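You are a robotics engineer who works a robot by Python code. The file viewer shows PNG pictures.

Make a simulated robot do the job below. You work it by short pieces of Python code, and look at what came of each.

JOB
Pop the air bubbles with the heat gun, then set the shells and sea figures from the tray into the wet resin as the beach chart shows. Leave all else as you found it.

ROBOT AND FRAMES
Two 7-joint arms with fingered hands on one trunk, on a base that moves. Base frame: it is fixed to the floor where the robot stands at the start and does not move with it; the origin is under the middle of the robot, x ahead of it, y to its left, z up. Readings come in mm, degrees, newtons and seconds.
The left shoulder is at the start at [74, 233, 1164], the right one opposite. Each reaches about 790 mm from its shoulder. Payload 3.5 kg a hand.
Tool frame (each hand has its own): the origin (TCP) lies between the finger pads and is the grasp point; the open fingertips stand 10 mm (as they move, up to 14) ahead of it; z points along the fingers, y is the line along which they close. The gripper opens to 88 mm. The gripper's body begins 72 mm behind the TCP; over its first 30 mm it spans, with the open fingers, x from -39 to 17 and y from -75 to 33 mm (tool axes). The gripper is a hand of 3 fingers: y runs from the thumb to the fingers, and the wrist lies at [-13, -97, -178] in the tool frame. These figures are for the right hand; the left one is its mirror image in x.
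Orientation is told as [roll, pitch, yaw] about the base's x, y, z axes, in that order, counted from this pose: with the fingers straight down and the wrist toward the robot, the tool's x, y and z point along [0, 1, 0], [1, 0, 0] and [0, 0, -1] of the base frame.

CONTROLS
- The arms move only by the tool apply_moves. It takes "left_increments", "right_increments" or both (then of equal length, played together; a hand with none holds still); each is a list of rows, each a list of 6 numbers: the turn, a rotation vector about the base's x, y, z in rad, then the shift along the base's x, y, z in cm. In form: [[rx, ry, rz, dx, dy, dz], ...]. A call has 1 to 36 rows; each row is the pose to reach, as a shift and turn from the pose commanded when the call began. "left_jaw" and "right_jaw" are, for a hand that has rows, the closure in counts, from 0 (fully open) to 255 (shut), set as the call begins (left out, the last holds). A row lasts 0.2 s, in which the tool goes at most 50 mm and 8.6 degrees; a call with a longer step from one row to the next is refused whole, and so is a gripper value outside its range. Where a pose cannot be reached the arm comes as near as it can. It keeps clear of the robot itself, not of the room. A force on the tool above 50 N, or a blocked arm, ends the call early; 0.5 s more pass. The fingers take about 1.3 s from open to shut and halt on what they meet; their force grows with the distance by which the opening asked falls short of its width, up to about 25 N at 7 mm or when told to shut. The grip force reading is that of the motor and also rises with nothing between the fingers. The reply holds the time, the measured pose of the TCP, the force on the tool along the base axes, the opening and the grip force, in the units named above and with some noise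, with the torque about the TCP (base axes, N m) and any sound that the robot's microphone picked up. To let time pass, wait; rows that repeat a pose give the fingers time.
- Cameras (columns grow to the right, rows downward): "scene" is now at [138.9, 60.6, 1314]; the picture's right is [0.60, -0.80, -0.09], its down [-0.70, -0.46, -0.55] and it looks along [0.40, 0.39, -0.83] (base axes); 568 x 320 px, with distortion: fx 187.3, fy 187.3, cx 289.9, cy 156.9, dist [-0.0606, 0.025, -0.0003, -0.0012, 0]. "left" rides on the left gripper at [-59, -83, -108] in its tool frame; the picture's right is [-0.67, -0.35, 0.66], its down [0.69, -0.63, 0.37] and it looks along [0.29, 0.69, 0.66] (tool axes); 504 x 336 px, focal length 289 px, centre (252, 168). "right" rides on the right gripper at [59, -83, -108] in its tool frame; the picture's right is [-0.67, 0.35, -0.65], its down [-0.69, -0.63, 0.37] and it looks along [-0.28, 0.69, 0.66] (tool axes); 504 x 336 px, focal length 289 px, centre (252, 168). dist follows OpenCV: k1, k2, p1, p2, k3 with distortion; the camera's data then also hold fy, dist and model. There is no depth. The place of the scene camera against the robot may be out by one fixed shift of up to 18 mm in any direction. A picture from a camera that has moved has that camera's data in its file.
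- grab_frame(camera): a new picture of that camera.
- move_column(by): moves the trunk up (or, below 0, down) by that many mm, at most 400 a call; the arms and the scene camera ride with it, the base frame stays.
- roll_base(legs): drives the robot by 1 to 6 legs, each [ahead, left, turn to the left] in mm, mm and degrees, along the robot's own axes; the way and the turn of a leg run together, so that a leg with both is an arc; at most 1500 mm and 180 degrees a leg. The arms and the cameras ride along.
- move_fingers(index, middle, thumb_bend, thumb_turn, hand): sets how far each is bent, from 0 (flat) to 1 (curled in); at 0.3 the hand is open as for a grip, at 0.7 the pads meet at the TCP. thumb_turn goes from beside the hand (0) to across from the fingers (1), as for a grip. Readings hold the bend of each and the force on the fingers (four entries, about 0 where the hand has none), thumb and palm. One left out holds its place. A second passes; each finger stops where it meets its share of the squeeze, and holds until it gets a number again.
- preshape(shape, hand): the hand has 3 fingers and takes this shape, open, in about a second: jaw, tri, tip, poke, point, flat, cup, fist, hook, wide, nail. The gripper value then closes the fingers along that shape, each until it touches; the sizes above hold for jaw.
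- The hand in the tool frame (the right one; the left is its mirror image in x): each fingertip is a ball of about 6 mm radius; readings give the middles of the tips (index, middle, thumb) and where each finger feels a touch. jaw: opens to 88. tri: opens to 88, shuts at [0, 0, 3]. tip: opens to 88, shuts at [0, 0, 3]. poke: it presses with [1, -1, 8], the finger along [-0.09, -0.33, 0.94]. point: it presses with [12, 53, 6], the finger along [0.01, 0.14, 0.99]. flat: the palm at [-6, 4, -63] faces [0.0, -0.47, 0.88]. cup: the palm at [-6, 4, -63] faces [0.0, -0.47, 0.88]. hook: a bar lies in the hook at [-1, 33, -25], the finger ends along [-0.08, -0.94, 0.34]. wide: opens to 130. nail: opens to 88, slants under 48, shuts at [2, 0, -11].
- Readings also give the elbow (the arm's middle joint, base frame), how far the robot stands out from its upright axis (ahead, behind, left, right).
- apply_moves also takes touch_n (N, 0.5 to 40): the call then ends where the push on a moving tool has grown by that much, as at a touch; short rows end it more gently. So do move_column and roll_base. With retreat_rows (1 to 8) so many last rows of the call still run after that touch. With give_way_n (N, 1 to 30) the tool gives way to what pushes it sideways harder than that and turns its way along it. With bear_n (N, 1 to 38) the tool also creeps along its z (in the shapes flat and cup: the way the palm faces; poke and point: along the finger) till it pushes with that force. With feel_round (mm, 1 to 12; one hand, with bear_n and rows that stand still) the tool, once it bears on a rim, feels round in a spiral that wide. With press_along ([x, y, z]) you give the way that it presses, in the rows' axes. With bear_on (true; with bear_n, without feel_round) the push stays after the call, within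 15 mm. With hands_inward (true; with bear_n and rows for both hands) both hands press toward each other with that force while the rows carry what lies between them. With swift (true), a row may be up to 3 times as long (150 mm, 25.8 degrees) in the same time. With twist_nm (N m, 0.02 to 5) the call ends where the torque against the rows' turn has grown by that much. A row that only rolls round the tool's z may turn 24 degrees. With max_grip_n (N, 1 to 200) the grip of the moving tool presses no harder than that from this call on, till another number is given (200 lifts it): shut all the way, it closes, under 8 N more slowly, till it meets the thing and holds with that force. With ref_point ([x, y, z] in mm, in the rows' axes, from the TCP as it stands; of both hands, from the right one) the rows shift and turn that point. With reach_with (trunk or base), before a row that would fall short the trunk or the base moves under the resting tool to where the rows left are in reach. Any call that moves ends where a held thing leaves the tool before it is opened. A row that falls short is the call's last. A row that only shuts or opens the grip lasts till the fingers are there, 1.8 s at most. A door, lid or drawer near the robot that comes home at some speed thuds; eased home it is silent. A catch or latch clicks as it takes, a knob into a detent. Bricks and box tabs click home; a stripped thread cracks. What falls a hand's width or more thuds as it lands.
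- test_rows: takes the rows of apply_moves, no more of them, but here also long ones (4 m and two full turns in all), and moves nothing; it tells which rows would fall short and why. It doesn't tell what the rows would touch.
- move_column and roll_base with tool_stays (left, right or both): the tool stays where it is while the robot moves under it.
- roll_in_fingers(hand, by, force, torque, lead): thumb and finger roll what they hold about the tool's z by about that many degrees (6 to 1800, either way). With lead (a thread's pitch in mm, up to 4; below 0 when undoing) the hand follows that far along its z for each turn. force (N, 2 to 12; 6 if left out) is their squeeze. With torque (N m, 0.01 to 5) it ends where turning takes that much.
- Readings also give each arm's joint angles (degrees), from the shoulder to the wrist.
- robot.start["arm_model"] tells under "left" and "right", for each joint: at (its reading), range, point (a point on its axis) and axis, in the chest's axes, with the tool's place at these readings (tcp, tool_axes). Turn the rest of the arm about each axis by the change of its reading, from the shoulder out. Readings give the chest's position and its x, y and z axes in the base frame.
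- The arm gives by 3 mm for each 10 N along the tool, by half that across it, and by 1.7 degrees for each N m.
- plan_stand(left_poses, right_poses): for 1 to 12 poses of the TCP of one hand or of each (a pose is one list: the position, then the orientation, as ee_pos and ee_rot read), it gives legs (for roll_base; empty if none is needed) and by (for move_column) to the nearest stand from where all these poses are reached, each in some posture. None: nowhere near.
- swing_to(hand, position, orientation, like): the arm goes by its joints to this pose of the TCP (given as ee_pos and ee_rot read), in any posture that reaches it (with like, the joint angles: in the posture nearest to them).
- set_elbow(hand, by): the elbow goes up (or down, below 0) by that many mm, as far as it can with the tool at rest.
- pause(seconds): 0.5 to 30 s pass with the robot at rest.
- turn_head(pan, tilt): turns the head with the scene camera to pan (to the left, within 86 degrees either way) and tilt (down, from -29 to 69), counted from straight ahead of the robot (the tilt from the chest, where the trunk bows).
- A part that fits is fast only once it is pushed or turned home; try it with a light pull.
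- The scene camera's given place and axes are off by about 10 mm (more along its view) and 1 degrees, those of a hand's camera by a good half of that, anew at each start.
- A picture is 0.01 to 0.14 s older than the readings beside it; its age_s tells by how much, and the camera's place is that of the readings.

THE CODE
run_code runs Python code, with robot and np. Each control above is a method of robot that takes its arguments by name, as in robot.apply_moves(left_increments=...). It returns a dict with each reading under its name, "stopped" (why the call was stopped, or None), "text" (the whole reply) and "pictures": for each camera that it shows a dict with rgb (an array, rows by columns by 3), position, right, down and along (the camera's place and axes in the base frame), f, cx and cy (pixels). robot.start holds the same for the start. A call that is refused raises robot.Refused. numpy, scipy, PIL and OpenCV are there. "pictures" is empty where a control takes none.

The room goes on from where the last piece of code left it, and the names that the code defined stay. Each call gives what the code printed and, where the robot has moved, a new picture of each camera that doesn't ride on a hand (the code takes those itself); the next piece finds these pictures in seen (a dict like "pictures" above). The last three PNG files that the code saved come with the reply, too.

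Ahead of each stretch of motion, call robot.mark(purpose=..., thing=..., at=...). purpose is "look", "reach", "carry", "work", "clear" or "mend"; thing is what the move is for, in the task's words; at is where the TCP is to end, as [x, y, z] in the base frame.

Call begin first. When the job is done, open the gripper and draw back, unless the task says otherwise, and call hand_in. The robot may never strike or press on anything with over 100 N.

Request:
begin()

```text
The code runs in /workdir/runs/start0.
t: 0.0
left_ee_pos: [341.5, 445.2, 990.3]
left_ee_rot: [0.0, 0.0, 0.1]
left_wrist_force: [-0.9, 0.4, 0.1]
left_torque: [0.01, 0.02, 0.01]
left_width: 87.5
left_grasp_force: 0.0
left_shape: jaw
left_bend: [0.3, 0.3, 0.3, 0.97]
left_finger forces: [0.0, 0.0, 0.0, 0.1, 0.0, 0.0]
left_fingertips: [[-5.3, 49.2, 1.8], [8.6, 49.5, 3.1], [0.8, -50.1, 1.1]]
left_joint angles: [102.6, 9.3, 106.8, 134.9, 66.7, 139.8, 7.9]
left_elbow: [375.4, 205.2, 1173.4]
right_ee_pos: [342.7, 13.9, 948.4]
right_ee_rot: [-0.1, 0.1, 0.0]
right_wrist_force: [0.3, -1.0, 0.0]
right_torque: [0.03, -0.01, -0.01]
right_width: 87.7
right_grasp_force: 0.1
right_shape: jaw
right_bend: [0.3, 0.3, 0.3, 0.97]
right_finger forces: [0.0, 0.0, 0.0, 0.0, 0.0, 0.0]
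right_fingertips: [[5.3, 48.9, 1.8], [-8.9, 49.5, 2.1], [-0.1, -49.7, 1.6]]
right_joint angles: [122.4, 28.0, -100.9, 132.4, -144.6, 95.1, -72.7]
right_elbow: [347.9, -212.1, 1290.7]
trunk travel left (down, up): [-225.0, 230.0]
robot x, y, heading: [3.9, -2.1, -0.3]
stands out: [444.0, 265.0, 507.0, 298.0]
chest position: [16.2, 1.0, 1147.5]
chest axes: [[0.9898, -0.0001, -0.1428], [0.0, 1.0, -0.0009], [0.1428, 0.0009, 0.9898]]
head pan, tilt: [37.2, 50.0]
at 0 s; pictures: scene
```

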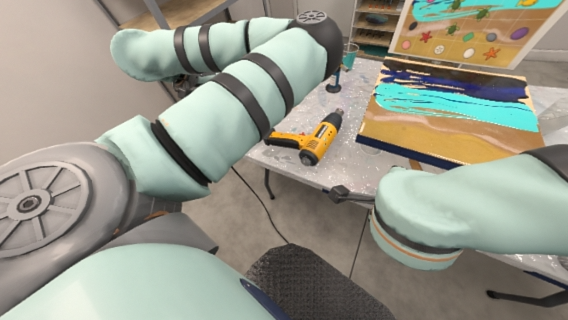

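```python
import numpy as np, cv2
from PIL import Image
print(robot.start.keys())
for k,v in robot.start['pictures'].items():
    print(k,{a:b for a,b in v.items() if a!='rgb'})
def save(p,name,s=2):
    im=Image.fromarray(p['rgb']); im=im.resize((im.width*s,im.height*s),Image.LANCZOS); im.save(name)
for c in ['scene','left','right']:
    r=robot.grab_frame(camera=c)
    p=r['pictures'][c]
    print(c,{a:b for a,b in p.items() if a!='rgb'})
    save(p,c+'.png',3 if c=='scene' else 2)
print(robot.start['arm_model'])
```

```text
dict_keys(['stopped', 'text', 't', 'left_ee_pos', 'left_ee_rot', 'left_wrist_force', 'left_torque', 'left_width', 'left_grasp_force', 'left_shape', 'left_bend', 'left_finger forces', 'left_fingertips', 'left_joint angles', 'left_elbow', 'right_ee_pos', 'right_ee_rot', 'right_wrist_force', 'right_torque', 'right_width', 'right_grasp_force', 'right_shape', 'right_bend', 'right_finger forces', 'right_fingertips', 'right_joint angles', 'right_elbow', 'trunk travel left (down, up)', 'robot x, y, heading', 'stands out', 'chest position', 'chest axes', 'head pan, tilt', 'pictures', 'arm_model'])
scene {'position': array([ 138.9,   60.6, 1314. ]), 'right': array([ 0.5987, -0.7964, -0.0857]), 'down': array([-0.6959, -0.4642, -0.548 ]), 'along': array([ 0.3966,  0.3877, -0.8321]), 'f': 187.3, 'cx': 289.9, 'cy': 156.9, 'fy': 187.3, 'dist': array([-0.0606,  0.025 , -0.0003, -0.0012,  0.    ]), 'model': 'radial', 'age_s': 0.04}
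right {'position': array([ 259.7,   71.7, 1056.1]), 'right': array([ 0.3508, -0.6691,  0.6552]), 'down': array([-0.628 , -0.6871, -0.3654]), 'along': array([ 0.6947, -0.2833, -0.6611]), 'f': 289.2, 'cx': 252.0, 'cy': 168.0, 'age_s': 0.047}
left {'position': array([ 257.4,  387.1, 1096.9]), 'right': array([-0.3482, -0.6716, -0.654 ]), 'down': array([-0.631 ,  0.6838, -0.3663]), 'along': array([ 0.6933,  0.2851, -0.6619]), 'f': 289.2, 'cx': 252.0, 'cy': 168.0, 'age_s': 0.048}
scene {'position': array([ 138.9,   60.6, 1314. ]), 'right': array([ 0.5987, -0.7964, -0.0857]), 'down': array([-0.6959, -0.4642, -0.548 ]), 'along': array([ 0.3966,  0.3877, -0.8321]), 'f': 187.3, 'cx': 289.9, 'cy': 156.9, 'fy': 187.3, 'dist': array([-0.0606,  0.025 , -0.0003, -0.0012,  0.    ]), 'model': 'radial', 'age_s': 0.04}
left {'position': array([ 257.4,  387.1, 1096.9]), 'right': array([-0.3482, -0.6716, -0.654 ]), 'down': array([-0.631 ,  0.6838, -0.3663]), 'along': array([ 0.6933,  0.2851, -0.6619]), 'f': 289.2, 'cx': 252.0, 'cy': 168.0, 'age_s': 0.048}
right {'position': array([ 259.7,   71.7, 1056.1]), 'right': array([ 0.3508, -0.6691,  0.6552]), 'down': array([-0.628 , -0.6871, -0.3654]), 'along': array([ 0.6947, -0.2833, -0.6611]), 'f': 289.2, 'cx': 252.0, 'cy': 168.0, 'age_s': 0.047}
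{'left': {'at': [102.59, 9.34, 106.81, 134.87, 66.73, 139.79, 7.87], 'range': [[-66.0, 170.0], [-23.0, 147.0], [-147.0, 147.0], [2.0, 144.0], [-164.0, 164.0], [-164.0, 164.0], [-172.0, 172.0]], 'point': [[36.3, 172.0, 1.0], [55.6, 232.2, 24.3], [142.9, 214.6, 39.5], [352.1, 202.0, 76.2], [325.8, 294.2, 72.1], [219.5, 455.9, 54.4], [258.6, 456.1, 15.7]], 'axis': [[0.001, -0.9551, -0.2964], [-0.2208, -0.2893, 0.9314], [-0.9663, 0.1943, -0.1687], [-0.1731, -0.0058, 0.9849], [0.5468, -0.8323, 0.0913], [-0.4374, -0.8592, 0.2654], [-0.7115, -0.0029, 0.7027]], 'slides': [False, False, False, False, False, False, False], 'tcp': [341.2, 443.8, -107.5], 'tool_axes': [[-0.0021, 1.0, 0.002], [0.9894, 0.0018, 0.1453], [0.1453, 0.0023, -0.9894]]}, 'right': {'at': [122.42, 27.97, -100.91, 132.44, -144.56, 95.15, -72.66], 'range': [[-66.0, 170.0], [-23.0, 147.0], [-147.0, 147.0], [2.0, 144.0], [-164.0, 164.0], [-164.0, 164.0], [-172.0, 172.0]], 'point': [[36.3, -174.0, 0.7], [53.1, -232.4, 29.9], [127.8, -234.5, 80.6], [309.7, -213.4, 188.9], [298.7, -133.8, 136.5], [227.1, -1.1, 13.9], [266.1, -1.0, -24.8]], 'axis': [[-0.0008, -0.9556, 0.2947], [0.5386, -0.2487, -0.805], [0.8276, -0.0235, 0.5609], [-0.4989, 0.4275, 0.7539], [-0.3684, 0.6828, -0.6309], [-0.2262, -0.2575, -0.9394], [0.7105, 0.0009, -0.7037]], 'slides': [False, False, False, False, False, False, False], 'tcp': [348.5, 11.8, -148.2], 'tool_axes': [[-0.0006, 1.0, 0.0007], [0.9896, 0.0005, 0.1439], [0.1439, 0.0008, -0.9896]]}}
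at 0 s; pictures: scene.png, left.png, right.png
```

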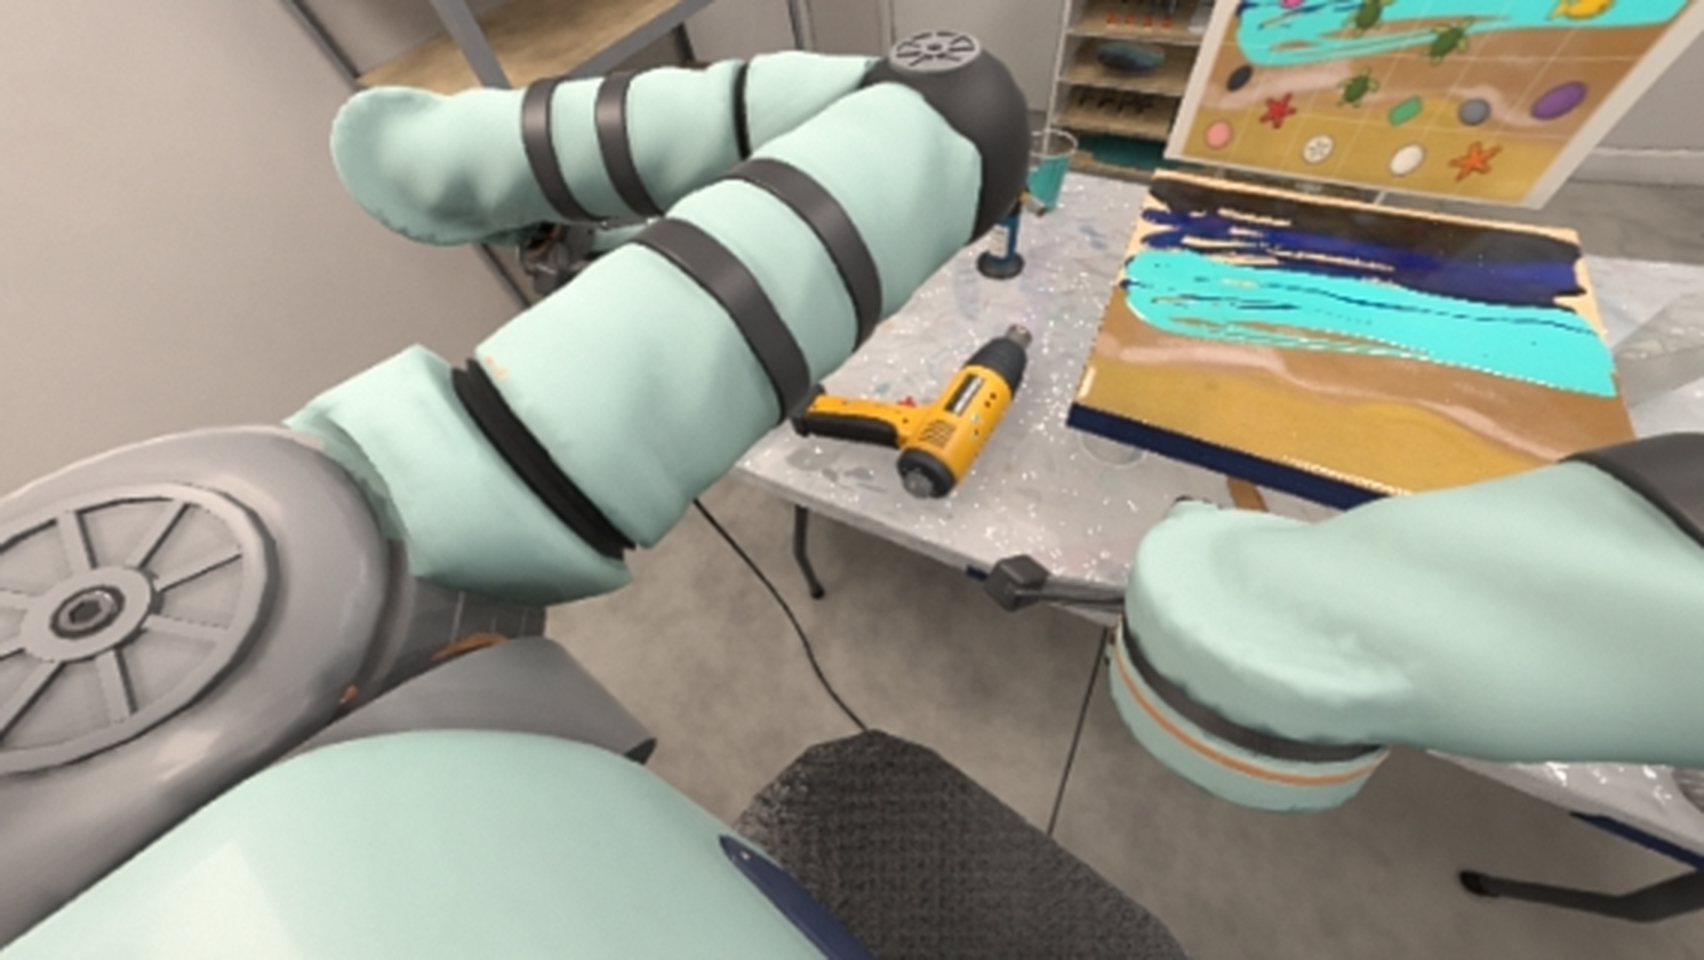

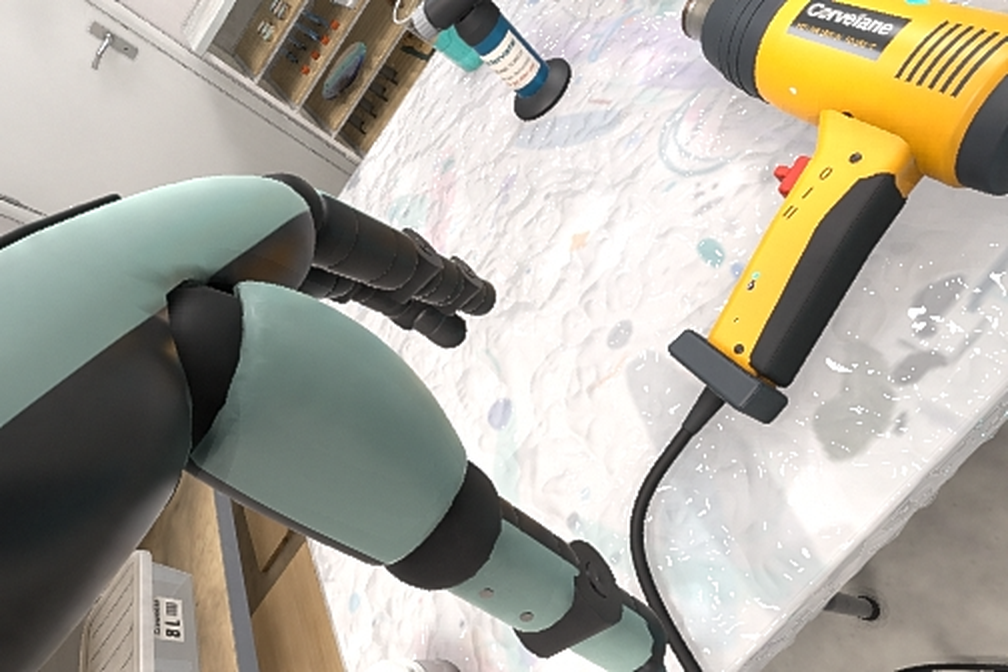

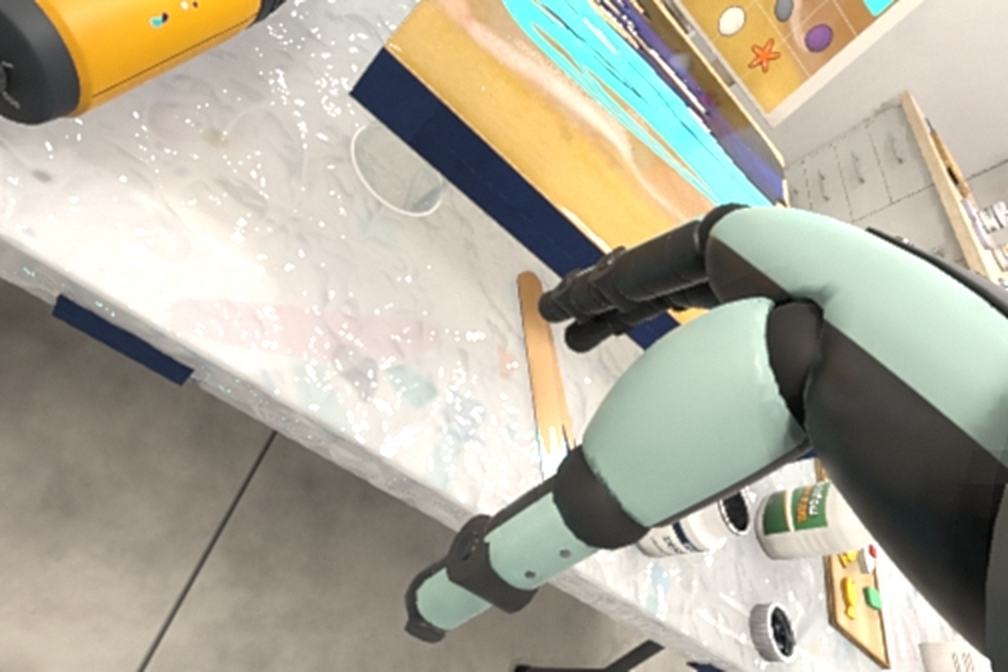

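```python
from scipy.spatial.transform import Rotation as Rot
PICS={}
def grab(c,name=None,s=None):
    p=robot.grab_frame(camera=c)['pictures'][c]
    if name:
        PICS[name]=p
        save(p,name+'.png',s or (3 if c=='scene' else 2))
    return p
def ray(p,u,v):
    if 'dist' in p and p['dist'] is not None:
        K=np.array([[p['f'],0,p['cx']],[0,p.get('fy',p['f']),p['cy']],[0,0,1]])
        x,y=cv2.undistortPoints(np.array([[[u,v]]],float),K,np.array(p['dist'],float))[0,0]
    else:
        x=(u-p['cx'])/p['f']; y=(v-p['cy'])/p['f']
    d=np.array(p['along'])+x*np.array(p['right'])+y*np.array(p['down'])
    return np.array(p['position'],float), d/np.linalg.norm(d)
def onz(p,u,v,z):
    o,d=ray(p,u,v); return o+d*(z-o[2])/d[2]
def proj(p,X):
    X=np.atleast_2d(np.array(X,float))-np.array(p['position'])
    x=X@np.array(p['right']); y=X@np.array(p['down']); z=X@np.array(p['along'])
    x=x/z;y=y/z
    if 'dist' in p and p['dist'] is not None:
        k1,k2,p1,p2,k3=p['dist']; r2=x*x+y*y
        k=1+k1*r2+k2*r2*r2+k3*r2**3
        x,y=x*k+2*p1*x*y+p2*(r2+2*x*x), y*k+p1*(r2+2*y*y)+2*p2*x*y
    return np.stack([p['cx']+p['f']*x,p['cy']+p.get('fy',p['f'])*y],-1)
def tri(obs):
    A=np.zeros((3,3));b=np.zeros(3);rs=[]
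    for p,u,v in obs:
        o,d=ray(p,u,v); M=np.eye(3)-np.outer(d,d); A+=M;b+=M@o; rs.append((o,M))
    X=np.linalg.solve(A,b)
    return X,[round(float(np.linalg.norm(M@(X-o))),1) for o,M in rs]
S0=grab('scene'); L0=grab('left'); R0=grab('right')
robot.mark(purpose='look',thing='resin panel, chart and tray',at=[342.7,13.9,948.4])
r=robot.turn_head(pan=-12,tilt=36)
print(r['text'])
S1=grab('scene','s1')
print({a:b for a,b in S1.items() if a!='rgb'})
```

```text
t: 1.6
left_ee_pos: [341.1, 444.9, 990.5]
left_ee_rot: [0.0, 0.1, 0.1]
left_wrist_force: [0.5, 0.6, 0.7]
left_torque: [-0.02, 0.02, -0.02]
left_width: 87.5
left_grasp_force: 0.1
left_shape: jaw
left_bend: [0.3, 0.3, 0.3, 0.97]
left_finger forces: [0.0, 0.0, 0.0, 0.0, 0.1, 0.1]
left_fingertips: [[-5.3, 49.2, 1.8], [8.6, 49.5, 3.1], [0.8, -50.1, 1.1]]
left_joint angles: [102.7, 9.4, 106.8, 134.9, 66.6, 139.8, 7.8]
left_elbow: [375.4, 205.2, 1173.4]
right_ee_pos: [342.9, 14.1, 948.1]
right_ee_rot: [-0.1, 0.2, 0.0]
right_wrist_force: [-0.7, 0.2, -0.4]
right_torque: [-0.02, 0.0, -0.01]
right_width: 87.7
right_grasp_force: 0.0
right_shape: jaw
right_bend: [0.3, 0.3, 0.3, 0.97]
right_finger forces: [0.1, 0.0, 0.0, 0.0, 0.1, 0.1]
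right_fingertips: [[5.3, 48.9, 1.8], [-8.9, 49.5, 2.1], [-0.1, -49.7, 1.6]]
right_joint angles: [122.4, 27.9, -100.9, 132.3, -144.5, 95.1, -72.8]
right_elbow: [347.9, -212.1, 1290.7]
trunk travel left (down, up): [-225.0, 230.0]
robot x, y, heading: [3.9, -2.1, -0.3]
stands out: [444.0, 265.0, 507.0, 298.0]
chest position: [16.2, 1.0, 1147.5]
chest axes: [[0.9897, -0.0001, -0.1428], [0.0, 1.0, -0.0009], [0.1428, 0.0009, 0.9897]]
head pan, tilt: [-12.1, 36.0]
{'position': array([ 176. ,  -22.8, 1335.2]), 'right': array([-0.207 , -0.9779,  0.0307]), 'down': array([-0.6839,  0.1222, -0.7192]), 'along': array([ 0.6995, -0.1699, -0.6941]), 'f': 187.3, 'cx': 289.9, 'cy': 156.9, 'fy': 187.3, 'dist': array([-0.0606,  0.025 , -0.0003, -0.0012,  0.    ]), 'model': 'radial', 'age_s': 0.045}
at 2 s; pictures: scene, s1.png
```

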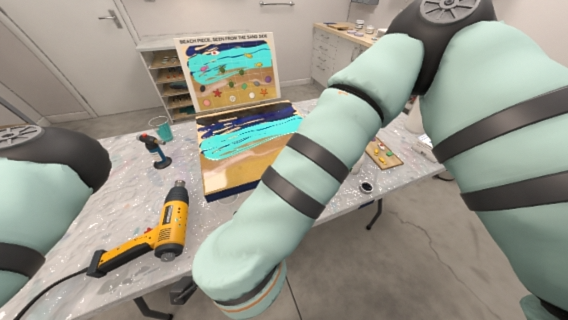

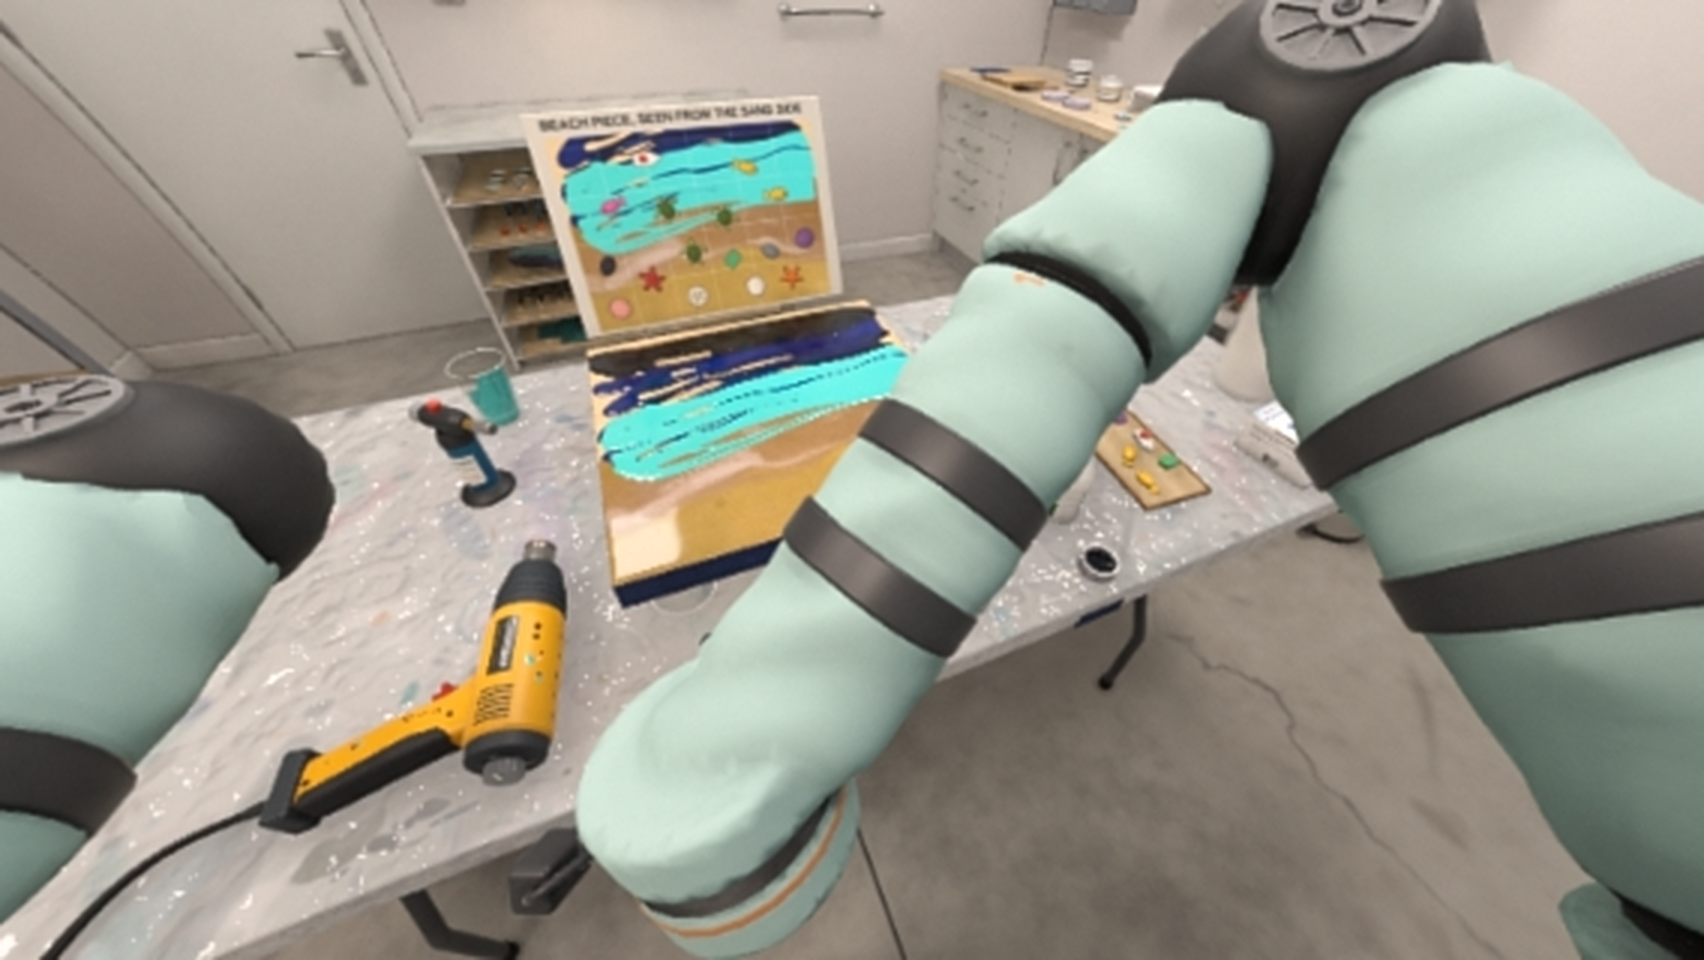

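```python
def crop(p,box,name,s=6):
    im=Image.fromarray(p['rgb']).crop(box); im=im.resize((im.width*s,im.height*s),Image.BICUBIC); im.save(name)
def s3(p,u,v): return (p,(u+0.5)/3-0.5,(v+0.5)/3-0.5)
def s2(p,u,v): return (p,(u+0.5)/2-0.5,(v+0.5)/2-0.5)
print('panel near-left top',tri([s3(S0,1072,402),s3(S1,614,586),s2(R0,385,47)]))
print('panel near-left bottom',tri([s3(S0,1067,425),s3(S1,622,607),s2(R0,351,94)]))
print('gun trigger',tri([s3(S0,906,402),s3(S1,440,690),s2(L0,783,178)]))
print('gun screw',tri([s3(S1,449,713),s2(L0,856,157)]))
print('gun screw2',tri([s3(S1,313,784),s2(L0,739,349)]))
print('torch base',tri([s3(S0,1000,265),s3(S1,488,488),s2(L0,543,90)]))
print('table stain',tri([s3(S0,880,388),s3(S1,410,692),s2(L0,711,251)]))
print('panel far-right',tri([s3(S0,1577,231),s3(S1,866,301),s2(R0,785,165)]))
print('panel far-left',tri([s3(S0,1157,171),s3(S1,586,351)]))
print('chart star',tri([s3(S0,1475,160),s3(S1,792,276),s2(R0,765,56)]))
print('tape',tri([s3(S0,967,570),s2(R0,55,313)]))
print('lid',tri([s3(S1,1099,560),s2(R0,778,630)]))
print('green',tri([s3(S1,1168,461),s2(R0,872,598)]))
crop(S1,(165,25,290,120),'chart.png',10)
crop(S1,(340,110,440,200),'tray.png',10)
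```

```text
panel near-left top (array([517.73358647, 136.77634785, 886.5847939 ]), [8.9, 1.5, 10.1])
panel near-left bottom (array([513.30312678, 135.32003097, 856.74563693]), [7.1, 3.3, 10.1])
gun trigger (array([479.07885923, 315.17888143, 815.71293524]), [3.1, 1.9, 1.9])
gun screw (array([449.61861704, 291.50816882, 827.16415023]), [0.9, 0.9])
gun screw2 (array([418.34903012, 395.02214005, 810.46832183]), [3.5, 3.5])
torch base (array([782.19943355, 359.59931647, 790.51657526]), [4.0, 3.2, 1.1])
table stain (array([500.31834438, 367.21039406, 785.28580987]), [5.9, 5.0, 2.0])
panel far-right (array([1025.62178501, -211.41430619,  889.62772417]), [8.1, 3.2, 11.3])
panel far-left (array([967.44290796, 231.06695808, 877.38384949]), [0.5, 0.5])
chart star (array([1055.65371795,  -92.8287001 ,  928.80653832]), [6.3, 2.3, 8.5])
tape (array([547.45252138, 242.94095102, 303.03561115]), [3.8, 3.8])
lid (array([ 527.99378984, -403.68481349,  786.51876943]), [3.2, 3.2])
green (array([ 677.18177589, -602.87032639,  784.30502148]), [1.8, 1.8])
at 2 s; pictures: chart.png, tray.png
```

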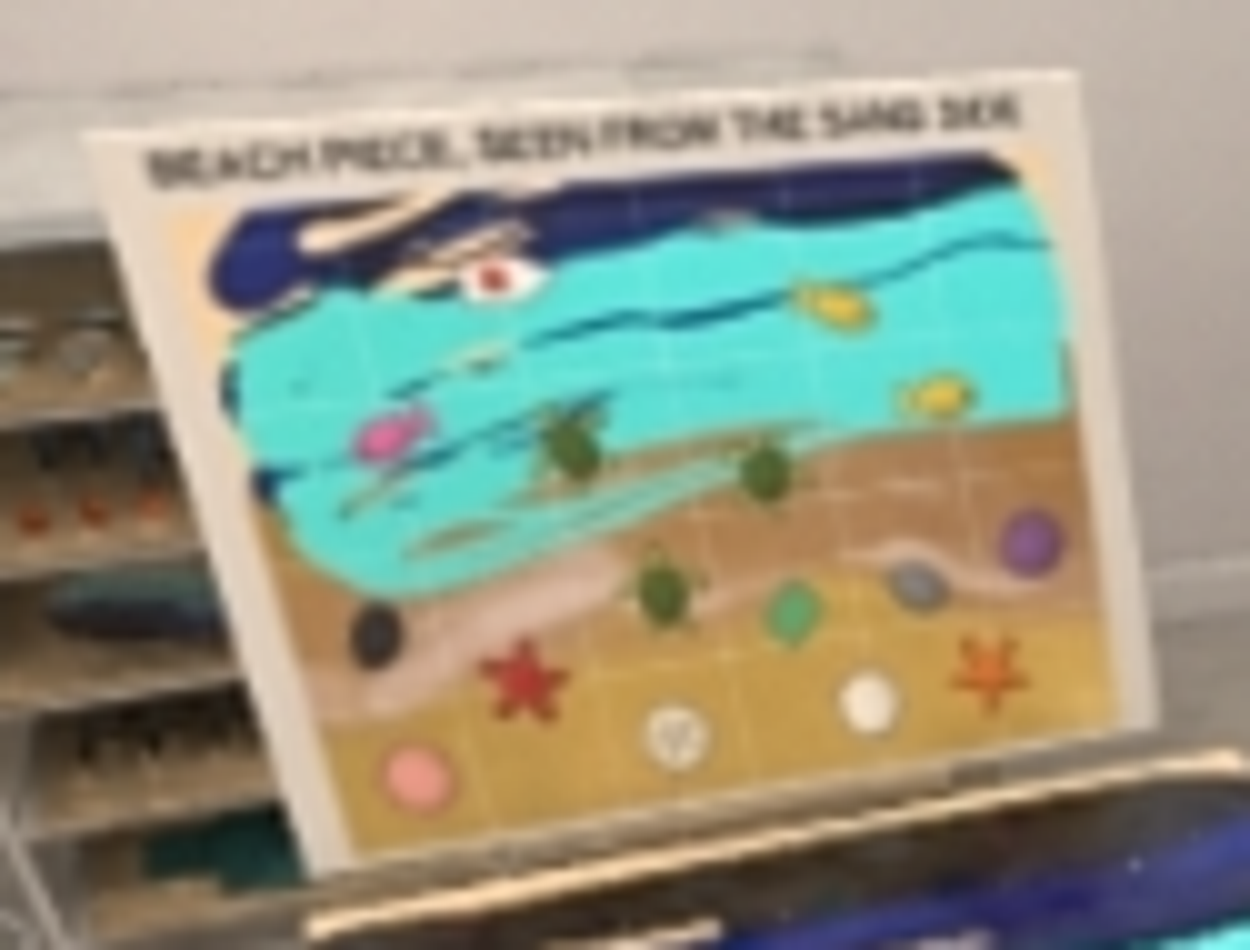

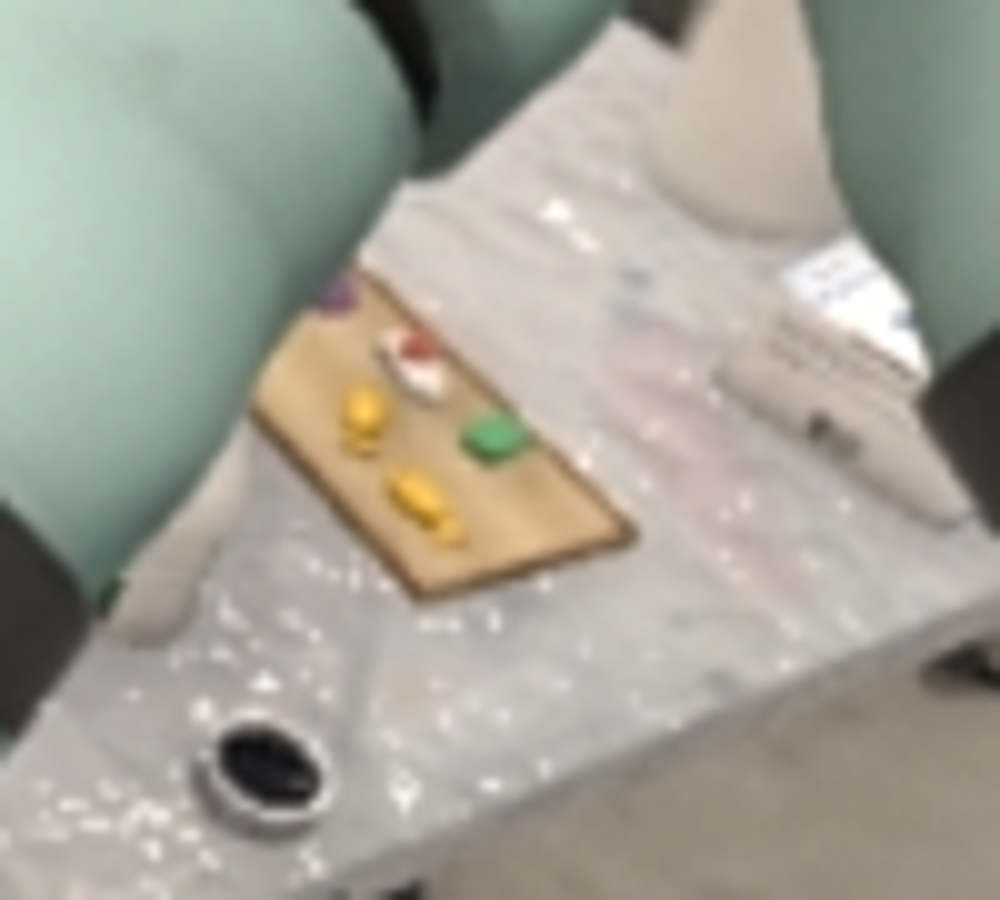

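```python
crop(L0,(320,0,504,220),'a.png',6)
crop(S0,(345,45,560,175),'b.png',8)
crop(S1,(75,170,200,290),'c.png',10)
```

```text
at 2 s; pictures: a.png, b.png, c.png
```

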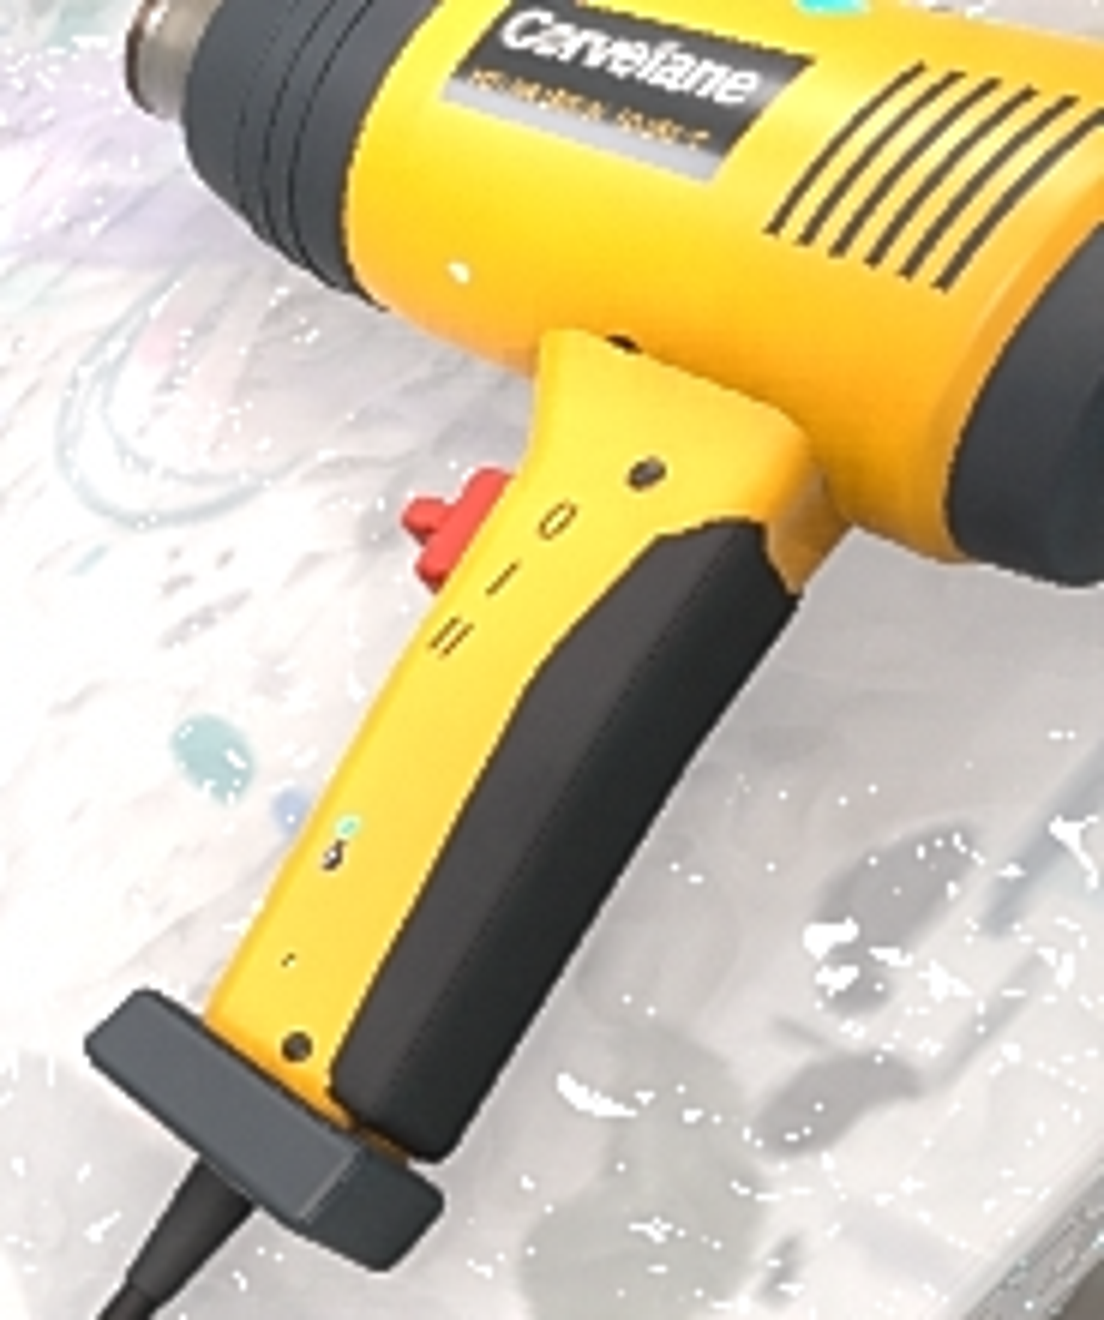

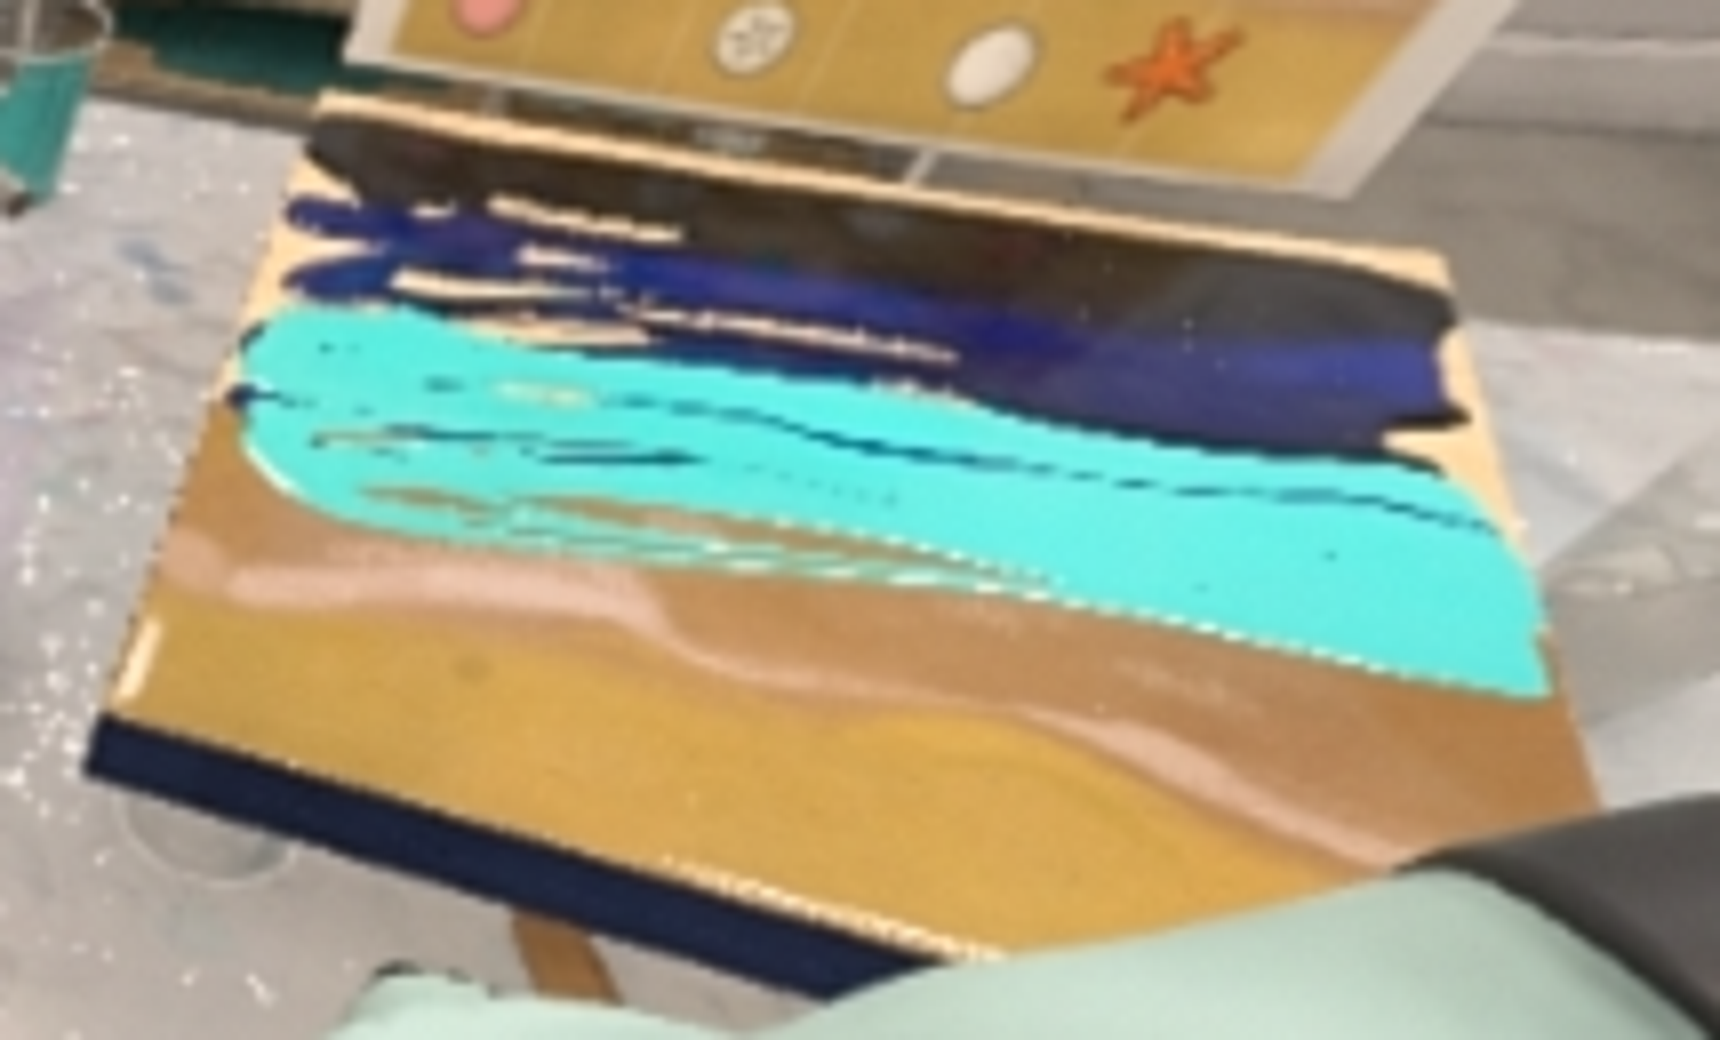

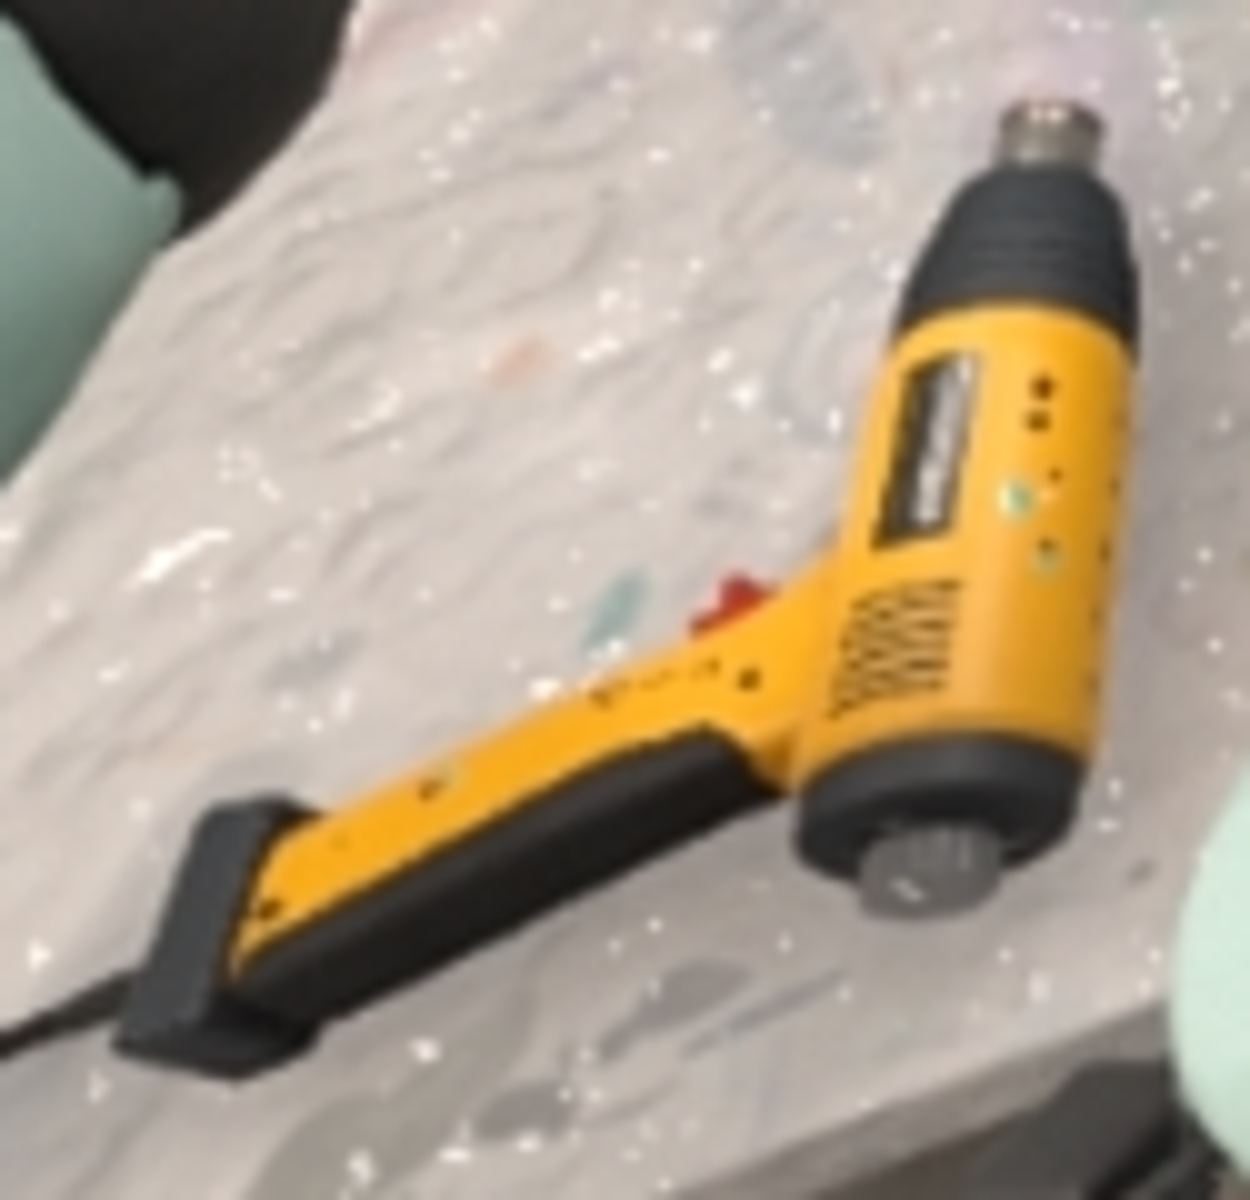

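```python
def ortho(p,z,xr,yr,res=1.0,grid=100,name=None,interp=cv2.INTER_CUBIC):
    xs=np.arange(xr[1],xr[0],-res); ys=np.arange(yr[1],yr[0],-res)
    X,Y=np.meshgrid(xs,ys,indexing='ij')
    P=np.stack([X.ravel(),Y.ravel(),np.full(X.size,z)],-1)
    uv=proj(p,P).astype(np.float32)
    Q=P-np.array(p['position']); dep=Q@np.array(p['along'])
    uv[(dep<=0)|(dep/np.linalg.norm(Q,axis=1)<0.42)]=-100
    im=cv2.remap(np.ascontiguousarray(p['rgb']),uv[:,0].reshape(X.shape),uv[:,1].reshape(X.shape),interp)
    if grid:
        im=im.copy()
        for x in np.arange(np.ceil(xr[0]/grid)*grid,xr[1],grid):
            r=int(round((xr[1]-x)/res)); ov=im.copy(); cv2.line(ov,(0,r),(im.shape[1],r),(255,0,0),1); im=cv2.addWeighted(ov,.35,im,.65,0); cv2.putText(im,str(int(x)),(2,r-2),0,0.45,(255,0,0),1)
        for y in np.arange(np.ceil(yr[0]/grid)*grid,yr[1],grid):
            c=int(round((yr[1]-y)/res)); ov=im.copy(); cv2.line(ov,(c,0),(c,im.shape[0]),(255,0,0),1); im=cv2.addWeighted(ov,.35,im,.65,0); cv2.putText(im,str(int(y)),(c+2,12),0,0.45,(255,0,0),1)
    if name: Image.fromarray(im).save(name)
    return im
ortho(S1,782,(200,1300),(-1000,700),1.2,name='a.png')
ortho(S0,880,(400,1100),(-400,350),0.75,name='b.png')
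a=ortho(L0,815,(340,680),(180,500),0.4,grid=50); b=ortho(S1,815,(340,680),(180,500),0.4,grid=50)
Image.fromarray(np.hstack([a,b])).save('c.png')
```

```text
at 2 s; pictures: a.png, b.png, c.png
```

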